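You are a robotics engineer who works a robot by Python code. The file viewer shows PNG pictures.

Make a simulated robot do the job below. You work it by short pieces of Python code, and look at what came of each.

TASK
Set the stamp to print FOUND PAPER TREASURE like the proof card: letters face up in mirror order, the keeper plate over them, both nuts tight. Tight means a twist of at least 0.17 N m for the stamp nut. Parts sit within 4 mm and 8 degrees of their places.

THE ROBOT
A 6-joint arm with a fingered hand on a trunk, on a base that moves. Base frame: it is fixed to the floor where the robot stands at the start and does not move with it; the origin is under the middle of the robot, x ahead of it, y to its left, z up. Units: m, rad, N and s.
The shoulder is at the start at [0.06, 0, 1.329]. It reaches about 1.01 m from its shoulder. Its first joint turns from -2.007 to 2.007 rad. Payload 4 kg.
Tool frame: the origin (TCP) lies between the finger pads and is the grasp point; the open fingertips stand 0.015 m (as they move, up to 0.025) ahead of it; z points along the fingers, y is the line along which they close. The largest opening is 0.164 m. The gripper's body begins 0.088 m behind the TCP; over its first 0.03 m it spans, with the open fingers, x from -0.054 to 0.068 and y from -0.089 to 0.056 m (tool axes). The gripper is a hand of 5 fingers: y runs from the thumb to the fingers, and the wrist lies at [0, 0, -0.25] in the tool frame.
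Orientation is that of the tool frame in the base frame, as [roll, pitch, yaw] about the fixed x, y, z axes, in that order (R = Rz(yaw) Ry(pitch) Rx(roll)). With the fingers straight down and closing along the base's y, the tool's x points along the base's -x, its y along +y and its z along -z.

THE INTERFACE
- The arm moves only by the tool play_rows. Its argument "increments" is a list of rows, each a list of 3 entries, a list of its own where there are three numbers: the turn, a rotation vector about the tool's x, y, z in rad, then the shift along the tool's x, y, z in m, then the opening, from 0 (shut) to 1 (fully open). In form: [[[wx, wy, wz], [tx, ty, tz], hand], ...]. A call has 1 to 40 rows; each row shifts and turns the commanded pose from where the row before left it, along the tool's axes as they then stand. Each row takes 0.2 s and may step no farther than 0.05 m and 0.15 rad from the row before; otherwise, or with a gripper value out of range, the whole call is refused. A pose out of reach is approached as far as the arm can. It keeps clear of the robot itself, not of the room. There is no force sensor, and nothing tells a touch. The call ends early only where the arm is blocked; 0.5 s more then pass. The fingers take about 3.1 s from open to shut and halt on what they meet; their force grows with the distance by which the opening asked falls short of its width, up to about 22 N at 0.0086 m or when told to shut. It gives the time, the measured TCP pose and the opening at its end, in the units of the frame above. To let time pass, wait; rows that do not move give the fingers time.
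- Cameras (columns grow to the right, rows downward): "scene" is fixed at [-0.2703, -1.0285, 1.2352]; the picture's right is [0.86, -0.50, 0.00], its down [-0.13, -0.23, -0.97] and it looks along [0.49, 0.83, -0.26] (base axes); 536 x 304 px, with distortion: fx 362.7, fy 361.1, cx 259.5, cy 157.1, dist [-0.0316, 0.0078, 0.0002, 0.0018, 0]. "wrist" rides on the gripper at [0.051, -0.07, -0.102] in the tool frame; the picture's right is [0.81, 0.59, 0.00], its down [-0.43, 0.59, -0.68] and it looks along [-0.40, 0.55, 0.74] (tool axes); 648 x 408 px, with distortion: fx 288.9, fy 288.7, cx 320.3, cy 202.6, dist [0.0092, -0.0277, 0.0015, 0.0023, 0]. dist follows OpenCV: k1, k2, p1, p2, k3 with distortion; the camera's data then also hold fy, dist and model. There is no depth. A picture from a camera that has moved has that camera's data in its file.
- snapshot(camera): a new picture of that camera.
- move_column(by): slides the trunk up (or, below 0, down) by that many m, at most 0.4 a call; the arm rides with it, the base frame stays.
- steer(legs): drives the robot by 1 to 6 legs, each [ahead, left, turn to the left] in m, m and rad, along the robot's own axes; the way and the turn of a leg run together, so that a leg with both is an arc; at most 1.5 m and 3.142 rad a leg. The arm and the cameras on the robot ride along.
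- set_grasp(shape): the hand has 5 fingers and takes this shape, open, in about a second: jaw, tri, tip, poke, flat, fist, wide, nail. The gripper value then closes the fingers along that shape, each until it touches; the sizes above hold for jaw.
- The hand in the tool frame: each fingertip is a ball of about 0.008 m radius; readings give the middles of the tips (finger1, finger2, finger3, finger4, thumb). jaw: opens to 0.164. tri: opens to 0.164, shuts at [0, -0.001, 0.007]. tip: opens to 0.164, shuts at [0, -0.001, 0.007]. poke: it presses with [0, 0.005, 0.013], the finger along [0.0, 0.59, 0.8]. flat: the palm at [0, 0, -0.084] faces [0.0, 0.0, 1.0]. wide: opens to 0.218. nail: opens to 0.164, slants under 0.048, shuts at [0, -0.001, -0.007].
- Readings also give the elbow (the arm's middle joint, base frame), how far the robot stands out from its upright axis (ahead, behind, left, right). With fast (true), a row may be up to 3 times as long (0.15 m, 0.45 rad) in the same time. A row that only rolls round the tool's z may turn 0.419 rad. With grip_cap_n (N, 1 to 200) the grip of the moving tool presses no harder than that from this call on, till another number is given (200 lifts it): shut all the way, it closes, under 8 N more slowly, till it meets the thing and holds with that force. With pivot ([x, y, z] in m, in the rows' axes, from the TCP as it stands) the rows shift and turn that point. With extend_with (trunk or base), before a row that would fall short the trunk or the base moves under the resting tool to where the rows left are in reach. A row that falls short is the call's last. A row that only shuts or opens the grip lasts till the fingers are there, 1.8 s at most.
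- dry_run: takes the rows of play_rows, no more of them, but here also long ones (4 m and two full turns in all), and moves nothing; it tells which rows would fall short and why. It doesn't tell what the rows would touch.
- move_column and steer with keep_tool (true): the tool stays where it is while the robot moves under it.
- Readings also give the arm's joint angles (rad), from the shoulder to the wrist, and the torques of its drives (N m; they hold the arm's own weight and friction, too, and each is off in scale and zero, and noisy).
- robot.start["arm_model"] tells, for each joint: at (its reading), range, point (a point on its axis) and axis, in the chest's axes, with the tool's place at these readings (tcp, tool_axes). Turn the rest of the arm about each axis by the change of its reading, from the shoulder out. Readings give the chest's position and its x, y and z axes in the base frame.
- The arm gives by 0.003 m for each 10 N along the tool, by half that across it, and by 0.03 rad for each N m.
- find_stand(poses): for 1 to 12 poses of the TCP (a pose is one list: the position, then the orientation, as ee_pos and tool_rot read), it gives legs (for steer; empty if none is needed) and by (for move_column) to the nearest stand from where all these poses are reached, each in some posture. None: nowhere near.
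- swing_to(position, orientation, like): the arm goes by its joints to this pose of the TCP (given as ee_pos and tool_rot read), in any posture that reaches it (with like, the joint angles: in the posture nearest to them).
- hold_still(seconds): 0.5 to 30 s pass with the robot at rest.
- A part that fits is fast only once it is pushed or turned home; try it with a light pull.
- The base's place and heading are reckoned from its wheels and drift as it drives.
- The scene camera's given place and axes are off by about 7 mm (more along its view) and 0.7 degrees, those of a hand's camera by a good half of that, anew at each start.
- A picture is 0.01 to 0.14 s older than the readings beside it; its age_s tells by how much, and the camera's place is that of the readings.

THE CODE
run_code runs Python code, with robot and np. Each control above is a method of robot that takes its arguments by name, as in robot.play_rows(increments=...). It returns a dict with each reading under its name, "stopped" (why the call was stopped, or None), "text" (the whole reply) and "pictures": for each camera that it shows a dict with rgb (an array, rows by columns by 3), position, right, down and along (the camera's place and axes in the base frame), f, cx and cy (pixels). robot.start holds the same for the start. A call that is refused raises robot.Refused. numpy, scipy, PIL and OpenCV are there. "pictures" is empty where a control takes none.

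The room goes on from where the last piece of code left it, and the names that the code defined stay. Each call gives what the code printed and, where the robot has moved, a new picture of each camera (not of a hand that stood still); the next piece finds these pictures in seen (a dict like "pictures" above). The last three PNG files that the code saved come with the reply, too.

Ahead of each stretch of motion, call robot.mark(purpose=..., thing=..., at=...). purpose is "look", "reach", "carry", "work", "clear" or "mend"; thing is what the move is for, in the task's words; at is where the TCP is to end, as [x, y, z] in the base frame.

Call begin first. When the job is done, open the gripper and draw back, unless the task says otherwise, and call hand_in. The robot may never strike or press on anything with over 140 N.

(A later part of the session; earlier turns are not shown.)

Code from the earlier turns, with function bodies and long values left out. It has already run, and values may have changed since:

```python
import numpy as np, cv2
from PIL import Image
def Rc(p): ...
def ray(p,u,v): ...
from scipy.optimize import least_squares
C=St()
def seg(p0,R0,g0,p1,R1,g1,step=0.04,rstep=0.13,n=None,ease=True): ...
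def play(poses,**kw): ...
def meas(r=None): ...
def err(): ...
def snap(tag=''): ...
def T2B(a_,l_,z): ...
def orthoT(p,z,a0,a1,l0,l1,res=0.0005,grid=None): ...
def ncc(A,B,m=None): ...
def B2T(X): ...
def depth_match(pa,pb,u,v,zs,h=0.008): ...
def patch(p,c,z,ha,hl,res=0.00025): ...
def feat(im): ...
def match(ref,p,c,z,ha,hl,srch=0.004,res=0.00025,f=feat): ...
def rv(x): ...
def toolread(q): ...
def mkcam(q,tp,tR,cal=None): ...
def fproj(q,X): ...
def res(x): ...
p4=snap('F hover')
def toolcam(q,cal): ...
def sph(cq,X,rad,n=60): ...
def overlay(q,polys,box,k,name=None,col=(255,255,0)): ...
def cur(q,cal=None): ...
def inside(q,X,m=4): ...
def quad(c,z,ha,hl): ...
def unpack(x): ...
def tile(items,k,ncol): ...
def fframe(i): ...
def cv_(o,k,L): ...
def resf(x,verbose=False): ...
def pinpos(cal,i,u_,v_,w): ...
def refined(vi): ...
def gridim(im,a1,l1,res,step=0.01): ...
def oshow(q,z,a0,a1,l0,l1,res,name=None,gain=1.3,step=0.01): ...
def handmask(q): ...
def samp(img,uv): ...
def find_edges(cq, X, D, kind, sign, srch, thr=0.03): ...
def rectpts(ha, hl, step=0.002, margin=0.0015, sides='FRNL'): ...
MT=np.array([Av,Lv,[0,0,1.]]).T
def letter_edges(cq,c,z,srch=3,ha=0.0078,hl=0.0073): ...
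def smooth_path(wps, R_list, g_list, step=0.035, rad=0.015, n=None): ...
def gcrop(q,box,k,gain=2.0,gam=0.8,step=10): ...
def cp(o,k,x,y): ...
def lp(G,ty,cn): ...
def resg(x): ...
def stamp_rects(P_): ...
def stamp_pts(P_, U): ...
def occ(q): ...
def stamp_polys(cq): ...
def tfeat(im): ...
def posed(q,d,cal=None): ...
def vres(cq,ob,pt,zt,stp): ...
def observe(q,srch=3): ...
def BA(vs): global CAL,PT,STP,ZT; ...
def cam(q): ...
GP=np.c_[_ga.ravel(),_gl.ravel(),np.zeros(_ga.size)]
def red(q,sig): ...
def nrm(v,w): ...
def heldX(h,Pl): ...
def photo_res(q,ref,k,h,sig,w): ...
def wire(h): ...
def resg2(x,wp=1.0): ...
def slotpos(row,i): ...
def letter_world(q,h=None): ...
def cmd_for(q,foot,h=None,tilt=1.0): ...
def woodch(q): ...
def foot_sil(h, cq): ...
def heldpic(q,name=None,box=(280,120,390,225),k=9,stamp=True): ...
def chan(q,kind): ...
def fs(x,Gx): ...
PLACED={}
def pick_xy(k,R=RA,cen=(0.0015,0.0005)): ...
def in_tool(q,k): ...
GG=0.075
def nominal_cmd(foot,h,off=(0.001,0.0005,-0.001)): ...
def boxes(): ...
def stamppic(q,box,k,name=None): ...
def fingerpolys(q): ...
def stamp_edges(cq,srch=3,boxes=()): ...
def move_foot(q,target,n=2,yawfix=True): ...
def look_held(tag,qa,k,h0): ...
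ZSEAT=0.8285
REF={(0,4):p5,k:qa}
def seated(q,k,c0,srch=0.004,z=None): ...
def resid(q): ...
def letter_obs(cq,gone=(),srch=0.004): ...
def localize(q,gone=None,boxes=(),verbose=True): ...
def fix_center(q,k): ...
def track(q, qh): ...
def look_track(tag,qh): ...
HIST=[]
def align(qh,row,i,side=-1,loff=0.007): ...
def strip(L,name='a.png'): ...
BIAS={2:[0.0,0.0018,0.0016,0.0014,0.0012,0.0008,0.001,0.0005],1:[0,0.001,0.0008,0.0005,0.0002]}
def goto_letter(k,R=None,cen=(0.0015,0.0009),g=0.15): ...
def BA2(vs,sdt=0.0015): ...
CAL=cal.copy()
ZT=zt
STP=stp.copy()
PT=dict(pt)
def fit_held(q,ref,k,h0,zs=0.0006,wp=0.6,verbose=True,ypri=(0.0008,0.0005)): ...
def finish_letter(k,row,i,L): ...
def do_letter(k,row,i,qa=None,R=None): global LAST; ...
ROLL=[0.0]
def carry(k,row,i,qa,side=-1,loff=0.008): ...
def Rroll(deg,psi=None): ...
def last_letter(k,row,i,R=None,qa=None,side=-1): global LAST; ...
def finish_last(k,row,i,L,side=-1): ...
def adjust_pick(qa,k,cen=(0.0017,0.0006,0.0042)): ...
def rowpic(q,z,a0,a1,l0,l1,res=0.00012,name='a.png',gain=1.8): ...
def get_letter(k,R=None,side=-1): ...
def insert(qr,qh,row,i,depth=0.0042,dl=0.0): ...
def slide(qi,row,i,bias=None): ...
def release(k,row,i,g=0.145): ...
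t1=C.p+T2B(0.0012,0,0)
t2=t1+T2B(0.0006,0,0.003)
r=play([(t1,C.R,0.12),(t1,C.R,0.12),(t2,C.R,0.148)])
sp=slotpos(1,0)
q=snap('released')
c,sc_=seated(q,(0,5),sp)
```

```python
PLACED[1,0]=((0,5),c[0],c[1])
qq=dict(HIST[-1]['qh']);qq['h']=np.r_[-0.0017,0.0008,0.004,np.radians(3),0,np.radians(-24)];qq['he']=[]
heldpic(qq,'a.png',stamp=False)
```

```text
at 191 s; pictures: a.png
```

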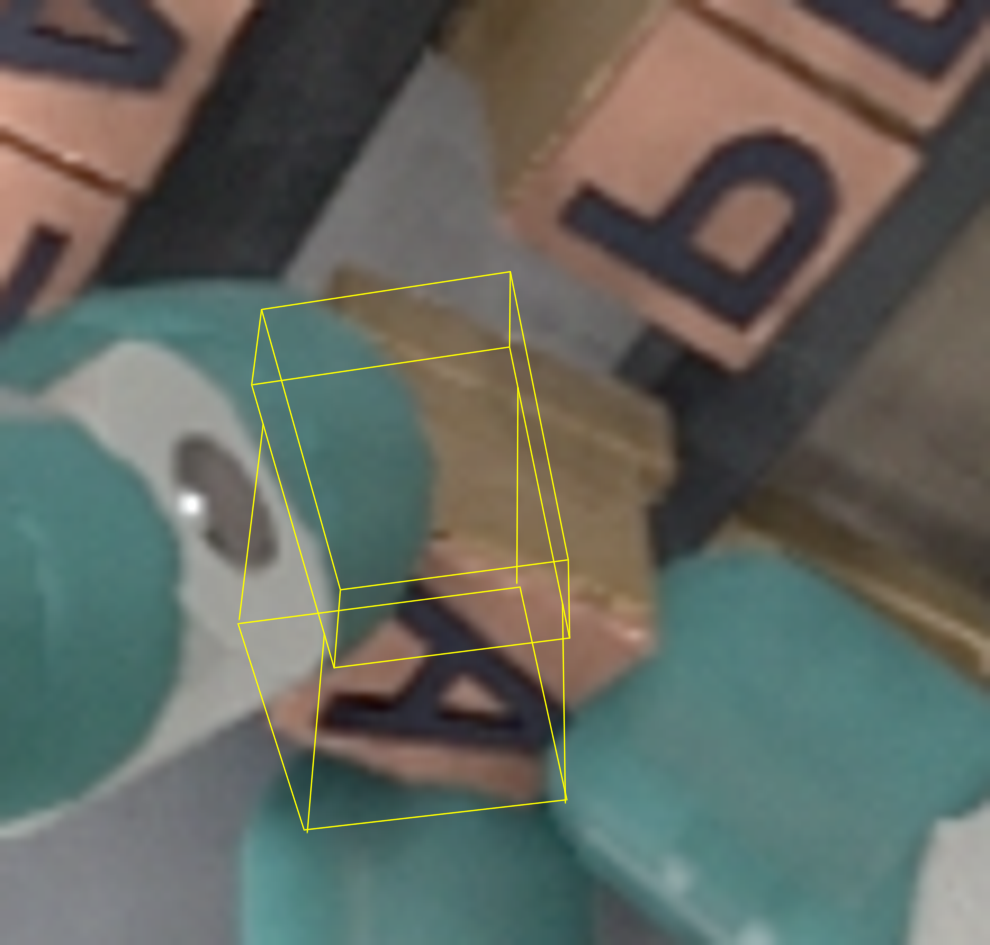

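```python
_fp=fingerpolys
def fingerpolys(q):
    L=_fp(q)
    if q['rd']['opening']<=0.12: L=L+[[(305,148),(342,144),(348,215),(308,218)]]
    return L
THP=np.array([(270,151),(312,150),(325,161),(329,172),(327,183),(318,196),(311,200),(270,220)])
def facemask(q):
    if '_fm' not in q:
        m=(chan(q,'mask')>0).astype(np.uint8)
        im=cv2.GaussianBlur(q['rgb'].astype(np.float32),(0,0),0.8);r_,g_,b_=im[...,0],im[...,1],im[...,2]
        grey=((r_<1.18*g_)&(g_>1.25*np.percentile(g_[185:205,320:345],15))&(g_>45)).astype(np.uint8)
        reg=np.zeros_like(m);cv2.fillPoly(reg,[THP.astype(np.int32)],1)
        q['_fm']=np.maximum(m,cv2.dilate(grey*reg,np.ones((4,4),np.uint8))).astype(np.float32)
    return q['_fm']
def fit_held(q,ref,k,h0,zs=0.0006,wp=0.6,verbose=True,ypri=(0.0009,0.0005)):
    cq=toolcam(q,CAL);woodch(q);h=h0.copy();ex=np.array([0,0,1.005])
    mk=facemask(q);cr=cam(ref);uvr=fproj(cr,(GP+[PT[k][0],PT[k][1],ZT])@MT.T);wr=samp(facemask(ref),uvr)
    bm=np.zeros((408,648),np.uint8);cw=cam(q)
    for B_ in q.get('boxes',()):
        if (((B_-cw['position'])@Rc(cw))[:,2]>0.03).all(): cv2.fillConvexPoly(bm,cv2.convexHull(np.clip(fproj(cw,B_),-2000,2000).round().astype(np.int32)),1)
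    bm=cv2.dilate(bm,np.ones((3,3),np.uint8)).astype(np.float32)
    for it,(sig,srch) in enumerate(((2.5,6),(1.8,4),(1.2,3),(0.7,2),(0.7,1.5))):
        w=1-(np.maximum(wr,samp(mk,fproj(cq,heldX(h,GP))))>0.1).astype(float)
        T=nrm(samp(red(ref,sig),uvr),w);I=red(q,sig)
        Pl,Dl=foot_sil(h,cq);e,n,ok,g=find_edges(cq,heldX(h,Pl),heldX(h,Dl)-h[:3],'wood',1,srch,thr=0.06)
        ok&=(samp(bm,e)<0.1)&np.array([cv2.pointPolygonTest(THP.astype(np.float32),(float(x),float(y)),False)<0 for x,y in e])
        def f(x):
            hh=x[:6];ph=nrm(samp(I,fproj(cq,heldX(hh,GP*x[8]+[x[6],x[7],0]))),w)-T
            return np.concatenate([ph*wp,((fproj(cq,heldX(hh,Pl[ok]))-e[ok])*n[ok]).sum(1)/0.3 if ok.any() else [],x[6:8]/0.0002,[(x[8]-1.005)/0.008,(hh[1]-ypri[0])/ypri[1]],(hh-h0)/[.004,.004,zs,.1,.1,.3]])
        so=least_squares(f,np.r_[h,ex],x_scale=[1e-3]*3+[.05]*3+[1e-3]*2+[.02],loss='soft_l1',f_scale=3);h=so.x[:6];ex=so.x[6:]
    q['h']=h;pr=so.fun[:len(GP)]/wp;q['hq']=np.sqrt((pr**2).mean());q['hn']=int(ok.sum())
    if verbose: print('held',(h[:3]*1000).round(1),np.degrees(h[3:]).round(1),'photo',q['hq'].round(2),'edges',q['hn'],np.sqrt((so.fun[len(GP):len(GP)+ok.sum()]**2).mean()).round(2),'off',(ex[:2]*1000).round(1),'scale',ex[2].round(3))
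    q['he']=e[ok];return h
def get_letter(k,R=None,side=-1):
    cen=np.array([-side*0.0017,0.0007,0.0048])
    qa=goto_letter(k,R,cen=(-side*0.0015,0.0009));fix_center(qa,k);it=in_tool(qa,k)
    if k in qa['ob']['L'] and (np.linalg.norm(it[:2]-cen[:2])>0.002 or it[2]>0.0058 or it[2]<0.0033):
        print('  adjusting',(it*1000).round(1));qa=adjust_pick(qa,k,cen)
    return qa
PSIB=np.radians(23)
k=(0,2);qa=get_letter(k,Rroll(5,PSIB),side=1);print(in_tool(qa,k)*1000)
Image.fromarray(gcrop(qa,(250,100,420,260),5,gain=1.6)).save('b.png')
```

```text
loc O around L 1 S 0 rms 0.92 d [-1.5  0.1 -0.3  0.1 -0.  -0.3] vs cmd [-1.5 -2.6 -0.4]
t 194.8 in tool [-0.2  1.6  4.2] NOT seen opening 0.026
[-0.2117  1.6489  4.2403]
at 195 s; pictures: scene, wrist, b.png
```

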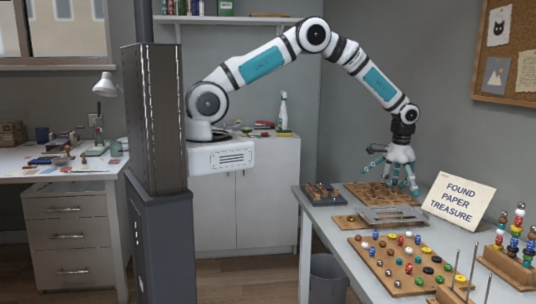

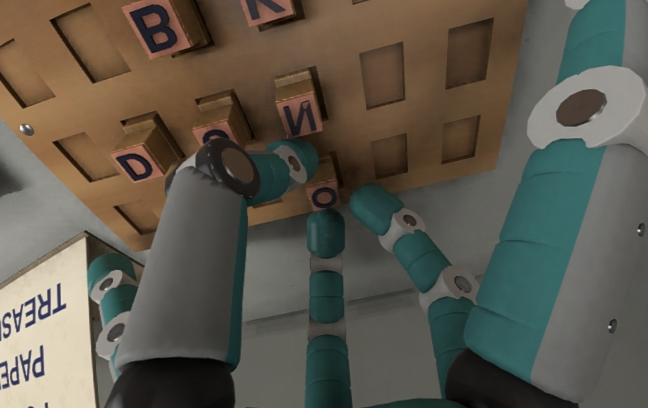

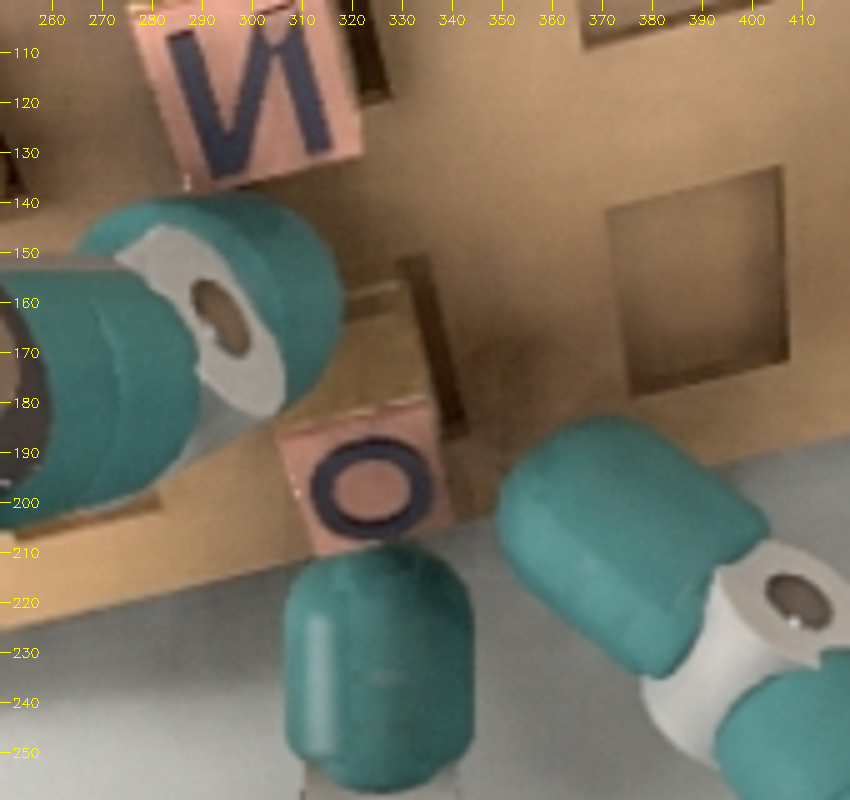

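```python
def locate(q,k,refq,refc,srch=0.005):
    ref=np.log(tfeat(patch(cam(refq),refc,ZT,0.0068,0.0066))+15);big=np.log(tfeat(patch(cam(q),PT[k],ZT,0.0068+srch,0.0066+srch))+15);res_=0.00025
    m=cv2.matchTemplate(big,ref,cv2.TM_CCOEFF_NORMED);i,j=np.unravel_index(m.argmax(),m.shape)
    i=int(np.clip(i,1,m.shape[0]-2));j=int(np.clip(j,1,m.shape[1]-2))
    di=(m[i-1,j]-m[i+1,j])/(2*(m[i-1,j]-2*m[i,j]+m[i+1,j]));dj=(m[i,j-1]-m[i,j+1])/(2*(m[i,j-1]-2*m[i,j]+m[i,j+1]));n=srch/res_
    return np.array([PT[k][0]-(i+di-n)*res_,PT[k][1]-(j+dj-n)*res_]),float(m[i,j])
resid(qa)
im=[oshow(cam(q_),ZT,0.70,0.77,-0.02,0.08,0.00014,gain=1.5) for q_ in (p4,qa)]
for I in im:
    for kk in((0,2),(1,2),(1,3),(1,4)):
        c=PT[kk];cv2.rectangle(I,(int((0.08-c[1]-0.0074)/.00014),int((0.77-c[0]-0.0078)/.00014)),(int((0.08-c[1]+0.0074)/.00014),int((0.77-c[0]+0.0078)/.00014)),(0,255,255),1)
Image.fromarray(np.hstack(im)).save('a.png')
for kk in((0,2),(1,4)): c,sc_=locate(qa,kk,p4,PT[kk]);print(kk,(c-PT[kk])*1000,sc_)
```

```text
(1, 4) [ 0.4 -0.1]; 
(0, 2) [-1.7996 -1.7386] 0.95339035987854
(1, 4) [ 0.3371 -0.074 ] 0.968305766582489
at 195 s; pictures: a.png
```

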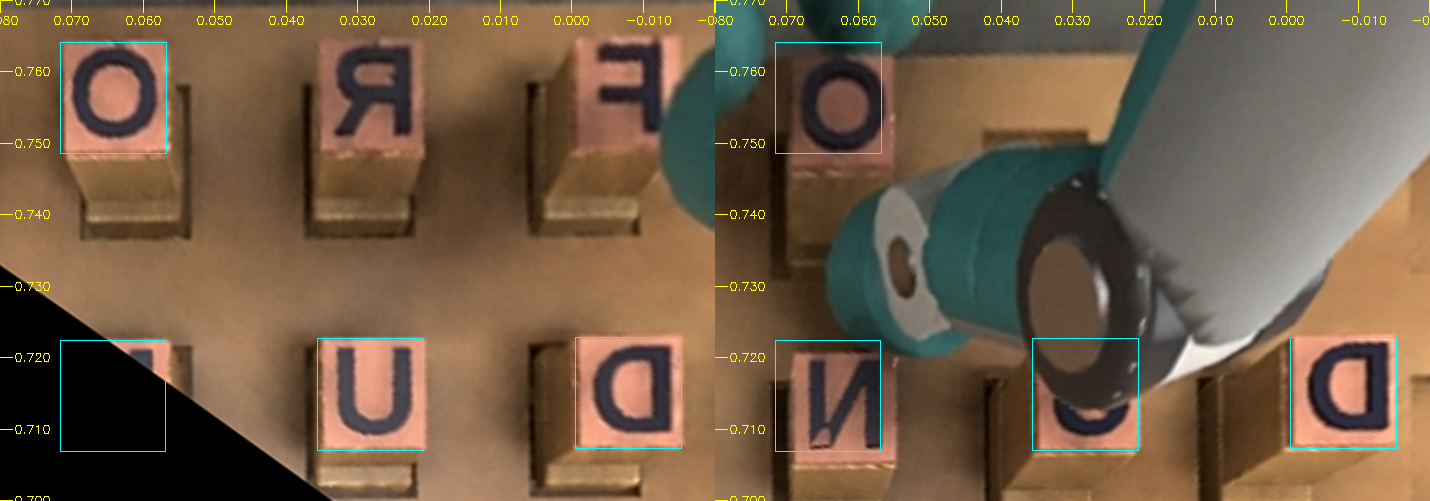

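```python
c,sc_=locate(qa,k,p4,PT[k]);PT[k]=c;print(in_tool(qa,k)*1000)
ROLL[0]=6.0;LAST=L={'qa':qa}
qh,h0=carry(k,0,1,qa,side=1);L['qh']=qh;L['h0']=h0;heldpic(qh,'a.png');print(np.degrees(h0[3:]))
```

```text
[-1.0981 -0.6869  4.1002]
carried 199.1 0.0167 [0.0897, -0.0295, 0.0051]
loc letter O hover L 0 S 56 rms 0.36 d [-1.4 -0.4 -0.5  0.1 -0.3 -0.3] vs cmd [-1.6 -2.1  0.4]
held [-2.9  1.2  4.1] [ -1.8   0.4 -26.7] photo 0.16 edges 21 0.82 off [-0.   0.1] scale 1.001
  foot [0.5306 0.0487 0.815 ] ang [ 4.   0.6 -2.6] torques [-0.28, -15.23, 1.75, -5.81]
  slot [0.5304 0.0432]
[ -1.8063   0.1951 -23.1266]
at 199 s; pictures: scene, wrist, a.png
```

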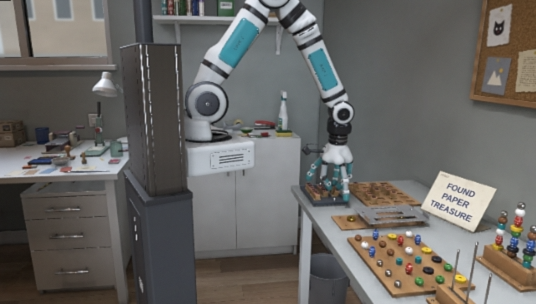

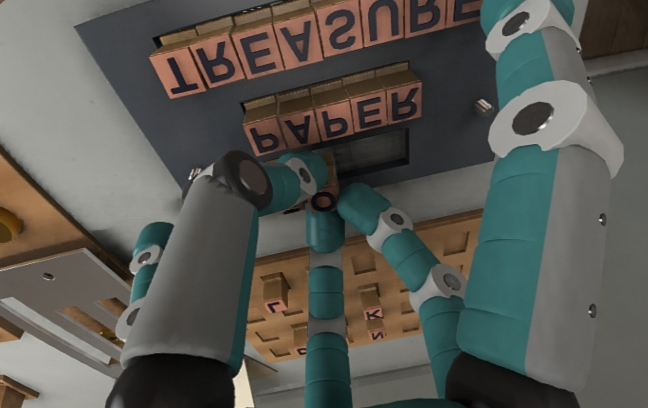

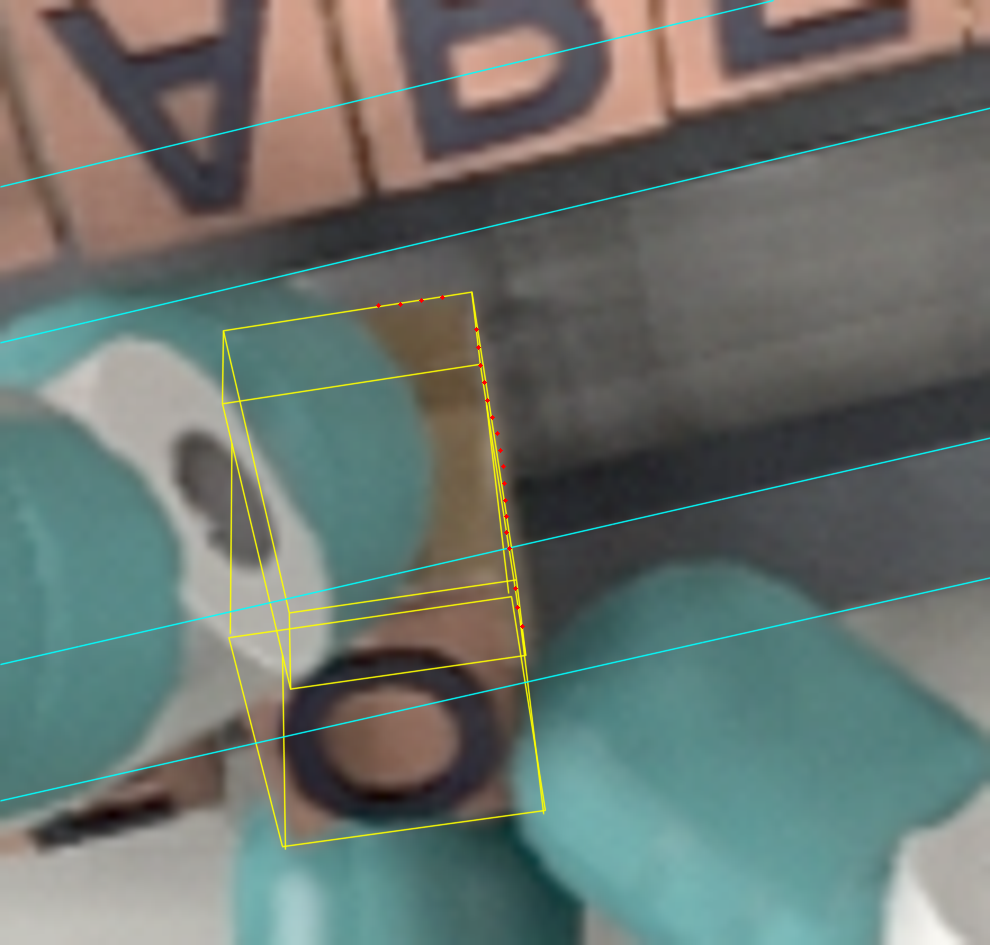

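```python
def track(q,qh):
    cq=toolcam(q,CAL);h=qh['h'];uv=fproj(cq,heldX(h,GP));w=1-(np.maximum(samp(facemask(q),uv),samp(facemask(qh),uv))>0.1).astype(float);x=np.zeros(3)
    for sig in (2.0,0.8):
        T=nrm(samp(red(qh,sig),uv),w);I=red(q,sig);c0=uv.mean(0);d=uv-c0
        so=least_squares(lambda x:np.r_[nrm(samp(I,uv+x[:2]+x[2]*np.c_[-d[:,1],d[:,0]]),w)-T,x[2]/0.02],x,x_scale=[1,1,.05]);x=so.x
    o,dd=ray(cq,*(fproj(cq,h[:3])[0]+x[:2]));h2=h.copy();h2[:3]=o+dd*(h[2]-o[2])/dd[2];q['h']=h2;q['sh']=x;q['hq']=np.sqrt((so.fun**2).mean())
    return x
BIAS[0]=[0,-0.0008,-0.0012,-0.0015,0]
def finish_letter(k,row,i,L,side=-1,loff=0.007):
    qh=L['qh'];qr,ok=align(qh,row,i,side=side,loff=loff);L['qr']=qr
    if not ok: return False
    qi,ok=insert(qr,qh,row,i);L['qi']=qi
    if not ok: return False
    slide(qi,row,i);L['ql']=release(k,row,i);HIST.append(L);return True
ok=finish_letter(k,0,1,L,side=1,loff=0.005);strip(L,'a.png');print(ok)
if ok: rowpic(L['ql'],ZSEAT,0.445,0.55,-0.01,0.125,res=0.00012,name='b.png')
```

```text
loc rim L 0 S 57 rms 0.51 d [-1.4 -0.8 -0.4  0.2 -0.3 -0.4] vs cmd [-1.  -2.3  1.2]
  shift px [-0.  -0.1] rot -0.0 q 0.12 foot [0.5309 0.0479 0.8143] torques [0.57, -15.93, 1.75, -5.38]
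loc in L 0 S 51 rms 0.45 d [-1.6 -0.4 -0.  -0.3 -0.5 -0.8] vs cmd [-1.4 -2.1  1.1]
  shift px [-0.7 -0.6] rot 0.7 q 0.18 foot [0.5298 0.0479 0.8071] torques [0.21, -15.48, 1.74, -4.99]
  dz -0.1 OK
loc released L 0 S 51 rms 0.43 d [-1.  -0.3 -0.9  0.8 -0.6 -1.1] vs cmd [-1.2 -2.5  1.1]
released 0.0229 offset mm [ 0.2 -1. ] score 0.93
True
at 203 s; pictures: scene, wrist, a.png, b.png
```

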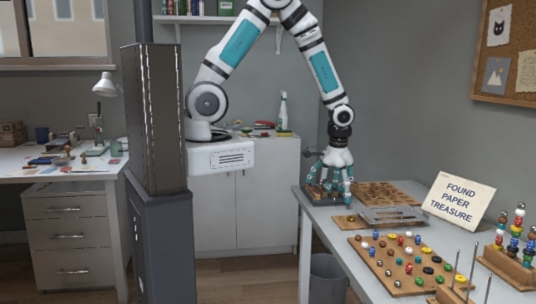

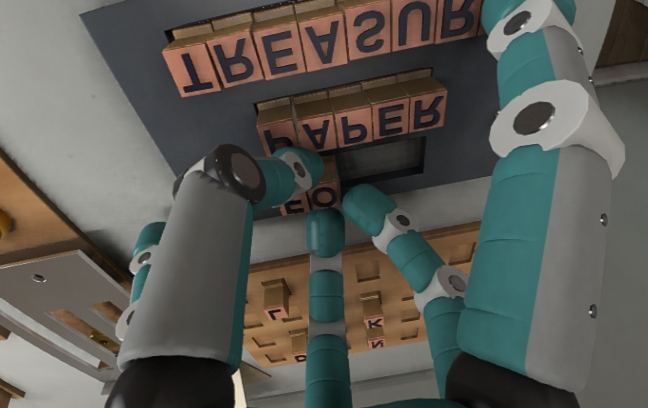

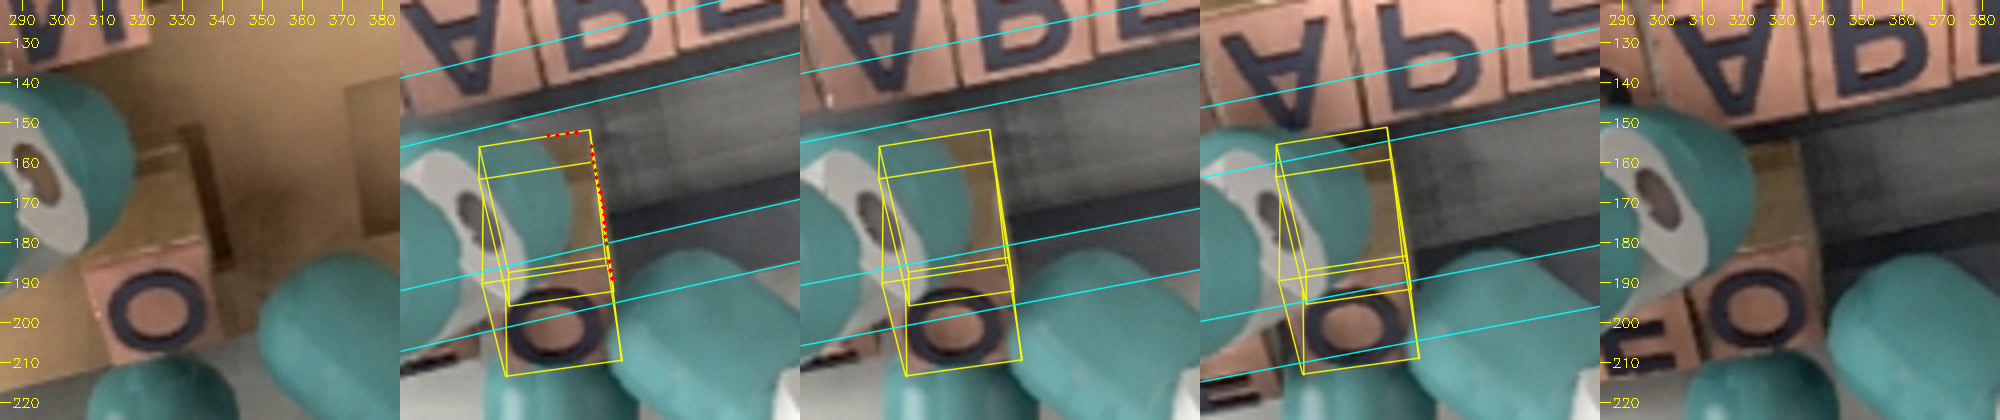

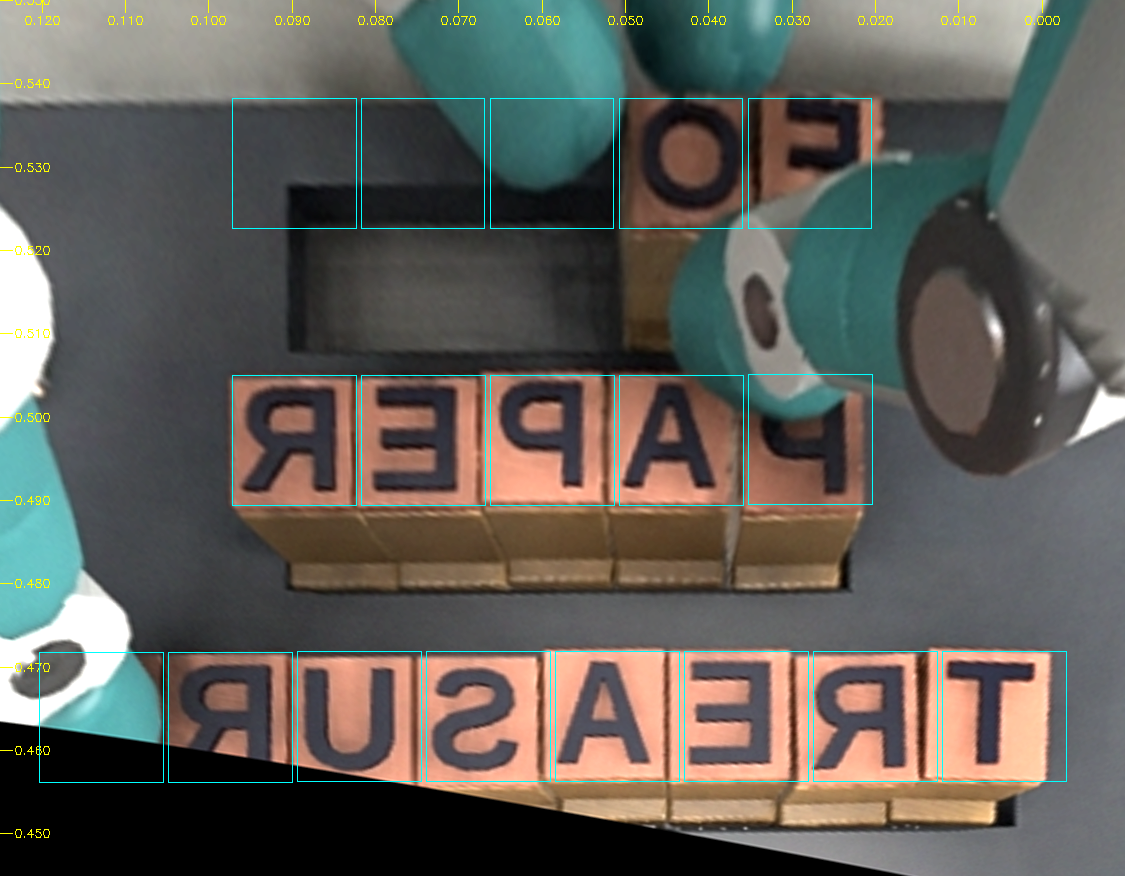

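```python
SHARP={(1,3):(p4,PT[1,3].copy()),(1,4):(p4,PT[1,4].copy()),(1,2):(REF[0,2],np.array([0.7128,0.0620]))}
PT[1,2]=np.array([0.7132,0.0626])
def get_letterB(k,R):
    cen=np.array([-0.002,0.0007,0.0048])
    qa=goto_letter(k,R,cen=(-0.002,0.0003));c,sc_=locate(qa,k,*SHARP[k]);PT[k]=c;it=in_tool(qa,k);print('  located',round(sc_,2),(it*1000).round(1))
    if sc_>0.8 and (np.linalg.norm(it[:2]-cen[:2])>0.0021 or it[2]>0.0058 or it[2]<0.0033):
        qa=adjust_pick(qa,k,cen);c,sc_=locate(qa,k,*SHARP[k]);PT[k]=c;it=in_tool(qa,k);print('  located',round(sc_,2),(it*1000).round(1))
    return qa,(sc_>0.8 and np.linalg.norm(it[:2]-cen[:2])<0.0024)
def do_B(k,i,proll,last=False):
    global LAST
    LAST=L={};qa,ok=get_letterB(k,Rroll(proll,PSIB));L['qa']=qa
    if not ok: print('CHECK PICK');return False
    qh,h0=carry(k,0,i,qa,side=1,loff=0.003 if last else 0.008);L['qh']=qh;L['h0']=h0
    dt_=np.abs(np.degrees(qh['h'][3:5]-h0[3:5]))
    if qh['hq']>0.4 or qh['hn']<12 or dt_[0]>7 or dt_[1]>5 or len(qh['ob']['S'][0])<30: print('CHECK HOVER');return False
    return finish_last(k,0,i,L,side=1) if last else finish_letter(k,0,i,L,side=1,loff=0.005)
ROLL[0]=2.5
ok=do_B((1,3),2,3);strip(LAST,'a.png');print(ok)
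if ok:
    ROLL[0]=-1.5
    ok=do_B((1,2),3,1);strip(LAST,'b.png');print(ok)
```

```text
loc U around L 3 S 0 rms 1.13 d [-0.1  0.6 -0.2  0.1 -0.1 -0.1] vs cmd [-2.5 -1.2  1.3]
t 206.4 in tool [-2.4  1.5  5.8] NOT seen opening 0.025
  located 0.93 [-2.3  1.7  5.8]
loc U around L 3 S 0 rms 1.14 d [-0.9 -0.3  0.3  0.   0.1 -0.1] vs cmd [-2.9 -0.3  1.3]
  located 0.93 [-2.8  0.9  4.8]
carried 210.6 0.0163 [0.0888, -0.0293, 0.0048]
loc letter U hover L 0 S 69 rms 0.49 d [-0.3  0.1 -0.8  0.6 -0.9 -0.6] vs cmd [-0.8 -2.8  0.6]
held [-4.1  1.9  3.9] [  0.8   0.3 -23.5] photo 0.1 edges 19 0.39 off [0.1 0.1] scale 1.002
  foot [0.5326 0.0631 0.8162] ang [3.1 0.4 0.6] torques [0.12, -15.96, 1.78, -5.45]
  slot [0.5304 0.0587]
loc rim L 0 S 65 rms 0.43 d [-1.1 -0.8 -0.3 -0.  -0.5 -0. ] vs cmd [-1.4 -2.5  1.7]
  shift px [-0.  -0.4] rot -0.1 q 0.17 foot [0.5298 0.064  0.8146] torques [0.05, -15.59, 1.81, -5.62]
loc in L 0 S 52 rms 0.33 d [-1.4 -0.4  0.6 -0.3 -0.2 -0.4] vs cmd [-0.7 -3.2  0.8]
  shift px [ 0.  -0.1] rot -0.8 q 0.15 foot [0.5312 0.0633 0.8063] torques [0.39, -16.25, 1.76, -5.27]
  dz -0.9 OK
loc released L 0 S 44 rms 0.4 d [-1.5 -0.2  0.2  0.1 -0.1  0.1] vs cmd [-0.8 -4.4  1. ]
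released 0.0244 offset mm [ 0.2 -0.1] score 0.95
True
loc N around L 2 S 0 rms 1.2 d [-0.8  0.6  0.2 -0.   0.1 -0.3] vs cmd [-1.4 -1.7 -0.6]
t 218.5 in tool [-1.3  0.8  4. ] NOT seen opening 0.0238
  located 0.89 [0.3 1.3 4. ]
loc N around L 1 S 0 rms 0.2 d [-0.6  0.1  0.1 -0.   0.  -0.1] vs cmd [-1.2 -2.9 -1.7]
  located 0.9 [-1.1  0.4  3.7]
carried 222.6 0.0153 [0.0937, -0.0309, 0.004]
loc letter N hover L 0 S 63 rms 0.51 d [-0.9 -0.3 -0.3 -0.1 -0.2 -0.4] vs cmd [-2.2 -3.8 -0.2]
held [-3.   1.3  3.6] [ -1.6   0.  -28.4] photo 0.22 edges 20 1.27 off [-0.1  0.2] scale 1.003
  foot [0.5302 0.0765 0.8147] ang [-3.   0.  -4.3] torques [-0.22, -15.94, 1.79, -5.84]
  slot [0.5303 0.0742]
loc rim L 0 S 61 rms 0.47 d [-0.6 -0.3  0.1 -0.2  0.   0.3] vs cmd [-1.9 -4.2 -0.3]
  shift px [ 0. -0.] rot -0.2 q 0.1 foot [0.5303 0.0788 0.8133] torques [0.47, -15.41, 1.8, -5.83]
loc in L 0 S 57 rms 0.58 d [-0.8 -1.  -0.6 -0.2 -0.2 -0.6] vs cmd [-1.5 -3.3 -0.1]
  shift px [-0.  -0.1] rot -0.3 q 0.17 foot [0.5304 0.0797 0.8076] torques [-0.03, -16.11, 1.73, -4.8]
  dz 0.3 OK
loc released L 0 S 46 rms 0.51 d [-0.6 -0.8 -1.2  0.9 -1.1 -0.7] vs cmd [-1.1 -3.   0.7]
released 0.0254 offset mm [-0.5 -0.4] score 0.96
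True
at 227 s; pictures: scene, wrist, a.png, b.png
```

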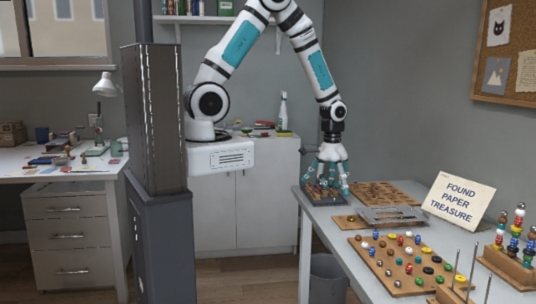

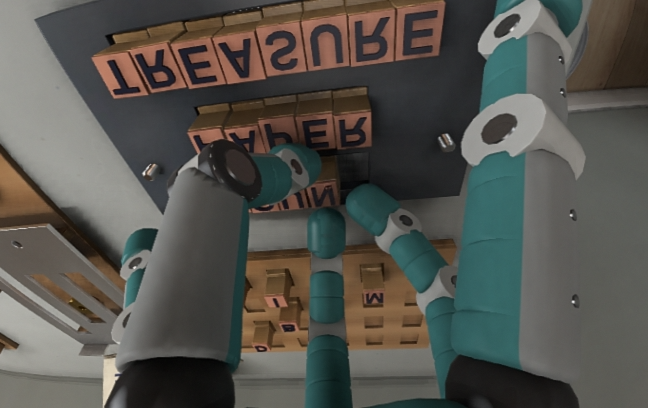

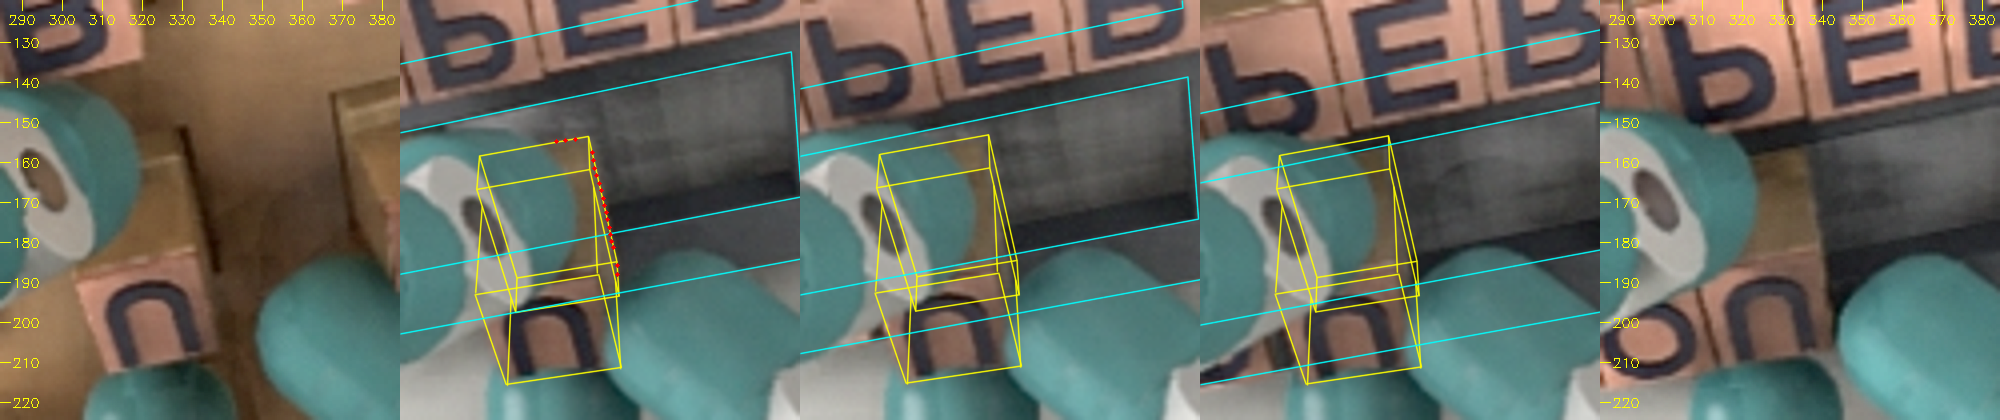

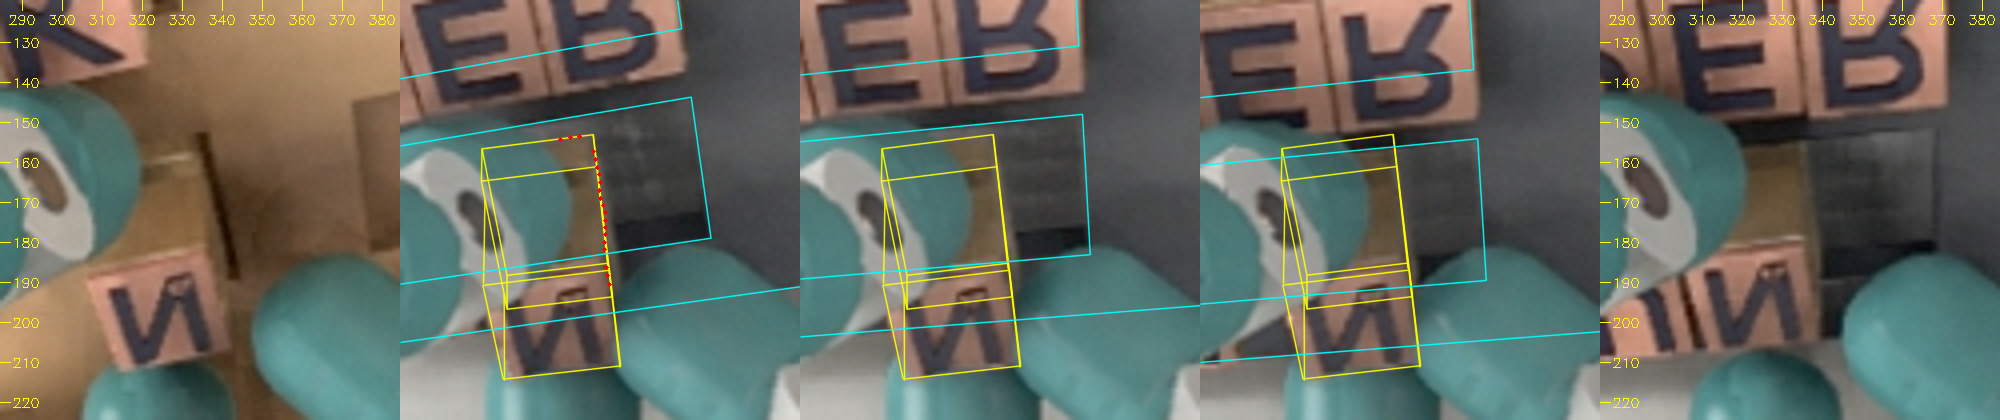

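```python
q=LAST['ql'];rowpic(q,ZSEAT,0.485,0.55,0.02,0.11,res=0.0001,name='a.png')
oshow(cam(q),STP[3],0.51,0.555,0.06,0.11,0.00006,'b.png',gain=3.0,step=0.005);print(B2T(cam(q)['position']),STP[1]+STP[6])
```

```text
[0.4372 0.0869 0.9349] 0.09763573816045151
at 227 s; pictures: a.png, b.png
```

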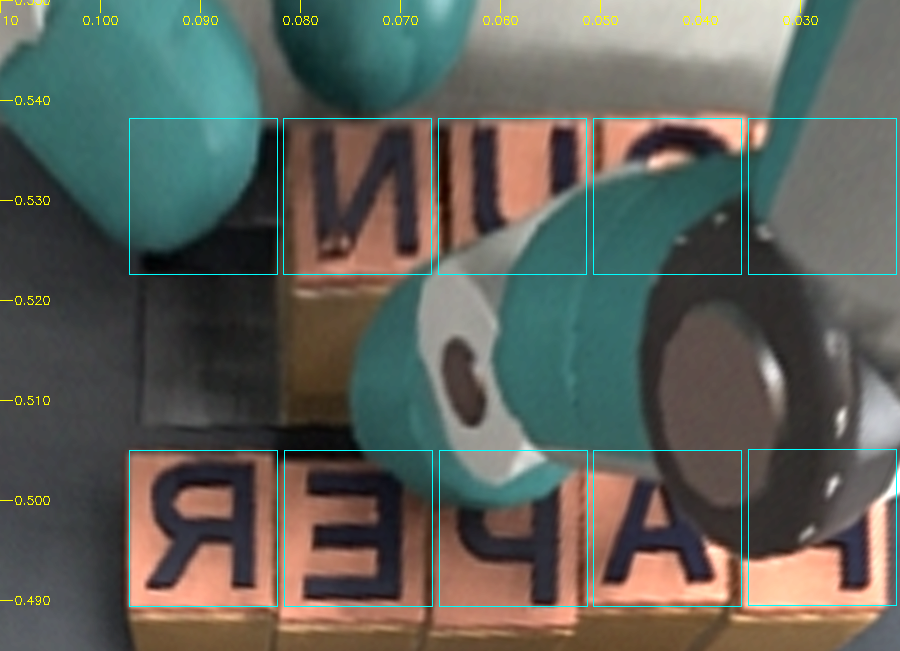

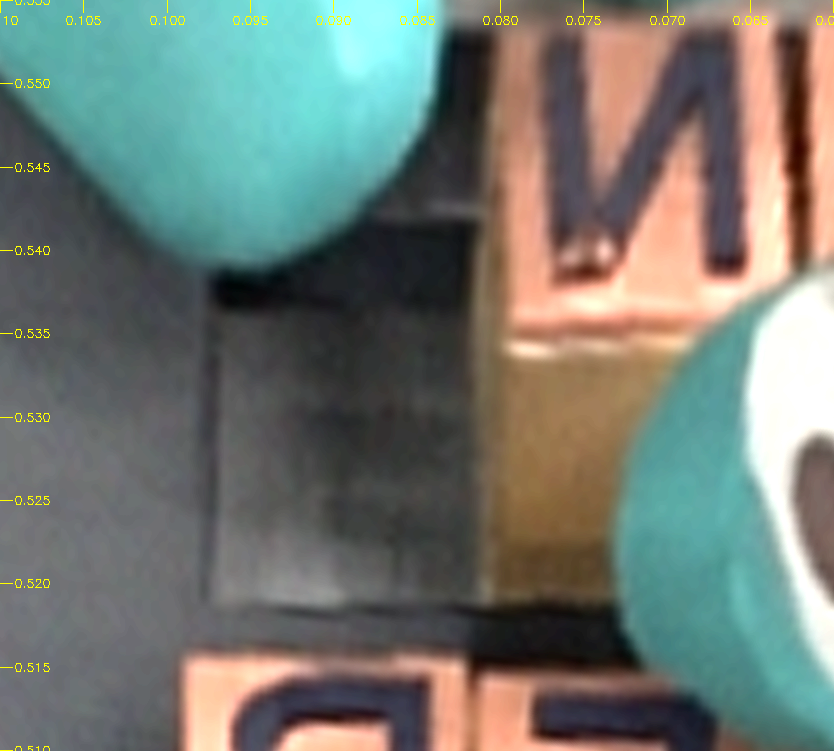

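```python
def finish_last(k,row,i,L,side=-1,lt=0.0888):
    qh=L['qh'];sp=slotpos(row,i)
    qr,ok=align(qh,row,i,side=1,loff=lt-sp[1]+0.0003);L['qr']=qr
    if not ok: return False
    foot,ang=letter_world(qr);dl=lt-foot[1]
    if abs(dl)>0.0011:
        play([(C.p+T2B(sp[0]-foot[0],dl,0),C.R,GG)]);qr=look_track('rim',qh);L['qr']=qr;foot,ang=letter_world(qr);dl=lt-foot[1]
        if abs(dl)>0.0013 or abs(foot[0]-sp[0])>0.0012: return False
    qi,ok=insert(qr,qh,row,i,dl=dl);L['qi']=qi
    if not ok: return False
    L['ql']=release(k,row,i);HIST.append(L);return True
ROLL[0]=0.0;k=(1,4);LAST=L={}
qa,ok=get_letterB(k,Rroll(0,PSIB));L['qa']=qa
if ok:
    qh,h0=carry(k,0,4,qa,side=1,loff=0.009);L['qh']=qh;L['h0']=h0;heldpic(qh,'a.png')
```

```text
loc D around L 2 S 0 rms 1.46 d [-0.1  0.2  0.1  0.1 -0.  -0.1] vs cmd [-0.  -1.1 -1. ]
t 230.6 in tool [-1.2 -0.7  3.5] NOT seen opening 0.0246
  located 0.92 [-1.1 -0.2  3.5]
carried 234.3 0.0161 [0.0888, -0.0288, 0.0043]
loc letter D hover L 0 S 53 rms 0.21 d [-1.1 -1.3 -0.1 -0.6  0.2  0.1] vs cmd [-2.6 -3.   1.4]
held [-2.3  1.4  3.5] [  1.3   0.2 -23.7] photo 0.1 edges 19 0.71 off [-0.1  0. ] scale 1.001
  foot [0.5294 0.095  0.8162] ang [1.  0.8 0.6] torques [-0.13, -16.38, 1.78, -5.44]
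  slot [0.5303 0.0897]
at 234 s; pictures: scene, wrist, a.png
```

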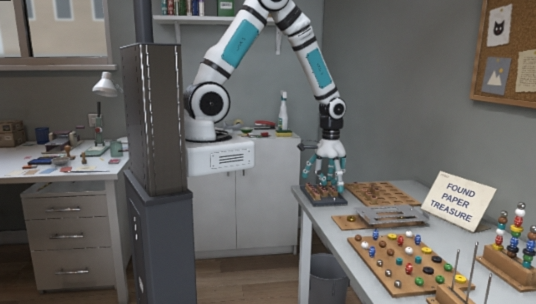

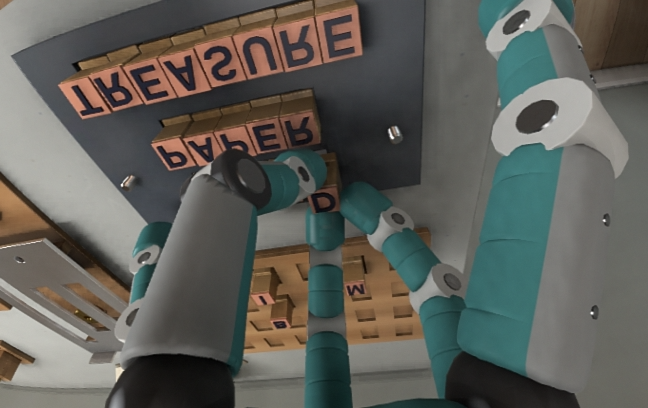

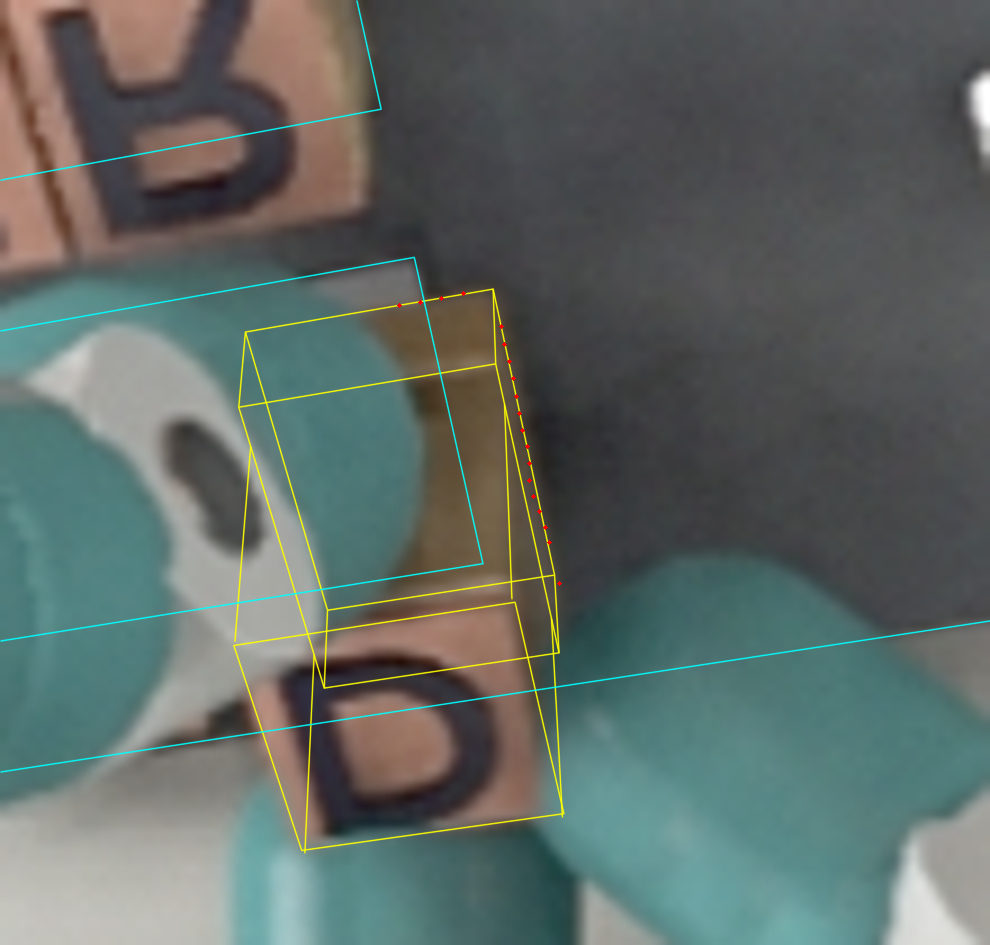

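```python
ok=finish_last(k,0,4,L,side=1);strip(L,'a.png');print(ok)
if ok: rowpic(L['ql'],ZSEAT,0.445,0.55,-0.01,0.125,res=0.00012,name='b.png')
```

```text
loc rim L 0 S 53 rms 0.22 d [-0.3 -0.9 -0.5 -0.3 -0.3 -0.1] vs cmd [-2.6 -2.2  0.7]
  shift px [ 0. -0.] rot -0.0 q 0.08 foot [0.5296 0.09   0.8129] torques [0.2, -15.78, 1.75, -5.53]
loc rim L 0 S 55 rms 0.28 d [-1.2 -0.7 -0.6 -0.5 -0.  -0.6] vs cmd [-1.9 -2.4  0.9]
  shift px [-0. -0.] rot 0.0 q 0.05 foot [0.531  0.0885 0.813 ] torques [-0.09, -15.93, 1.85, -5.47]
loc in L 0 S 52 rms 0.2 d [-0.2 -1.2 -0.9 -0.  -0.3  0.1] vs cmd [-1.9 -2.6  1.8]
  shift px [0.4 3.9] rot -1.9 q 0.29 foot [0.5326 0.0883 0.8081] torques [0.05, -14.11, 1.81, -4.5]
  dz 0.8 CHECK
False
at 237 s; pictures: scene, wrist, a.png
```

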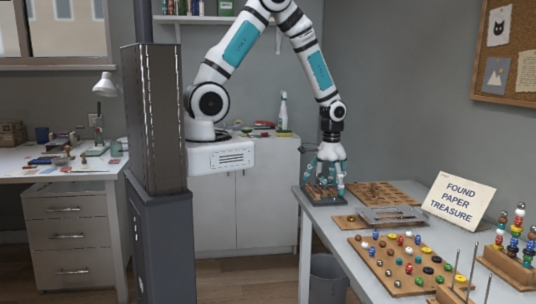

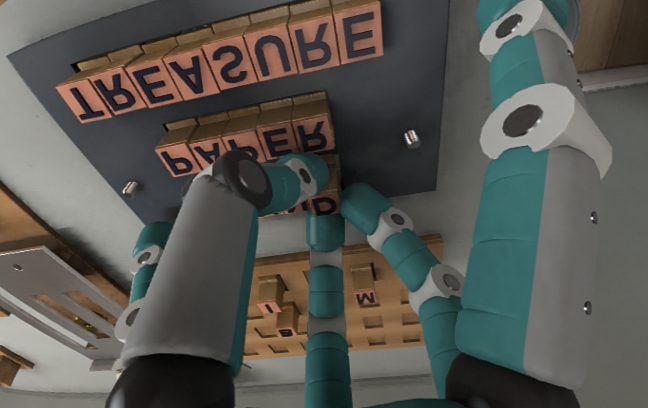

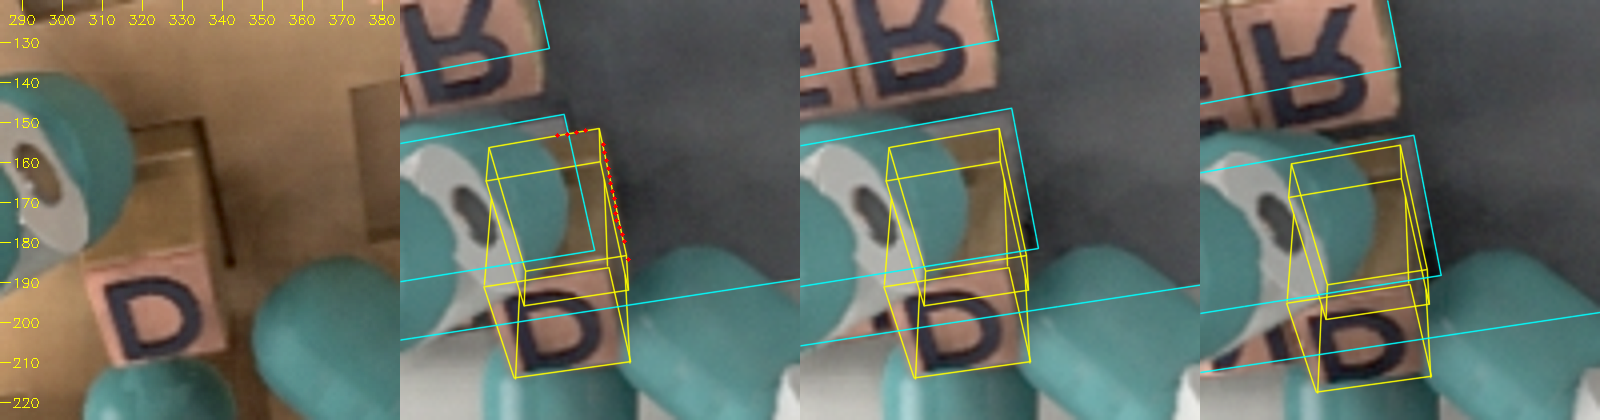

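```python
q=L['qi'];print(L['qr']['rd']['fingertips'],q['rd']['fingertips'])
Image.fromarray(np.hstack([gcrop(q_,(290,130,365,225),10,gain=2.5) for q_ in (L['qr'],q)])).save('b.png')
hh=L['qh']['h'].copy();hh[2]=0.002;fit_held(q,L['qa'],k,hh,zs=0.002,ypri=(0.0014,0.002));print(letter_world(q));heldpic(q,'a.png')
```

```text
[[0.0888, -0.0288, 0.0043], [0.0074, 0.012, 0.0061], [-0.0089, 0.0104, 0.0057], [-0.0893, -0.0289, 0.0045], [0.0004, -0.015, 0.0065]] [[0.0888, -0.0299, 0.0056], [0.0074, 0.012, 0.0061], [-0.0086, 0.0122, 0.0056], [-0.0893, -0.0289, 0.0045], [0.0004, -0.0132, 0.0044]]
held [-3.1  3.2  2.7] [  0.5   7.3 -26.6] photo 0.14 edges 19 0.69 off [-0.   0.1] scale 1.004
(array([0.5292, 0.0878, 0.8091]), array([-1.169 ,  7.3645, -2.498 ]))
at 237 s; pictures: b.png, a.png
```

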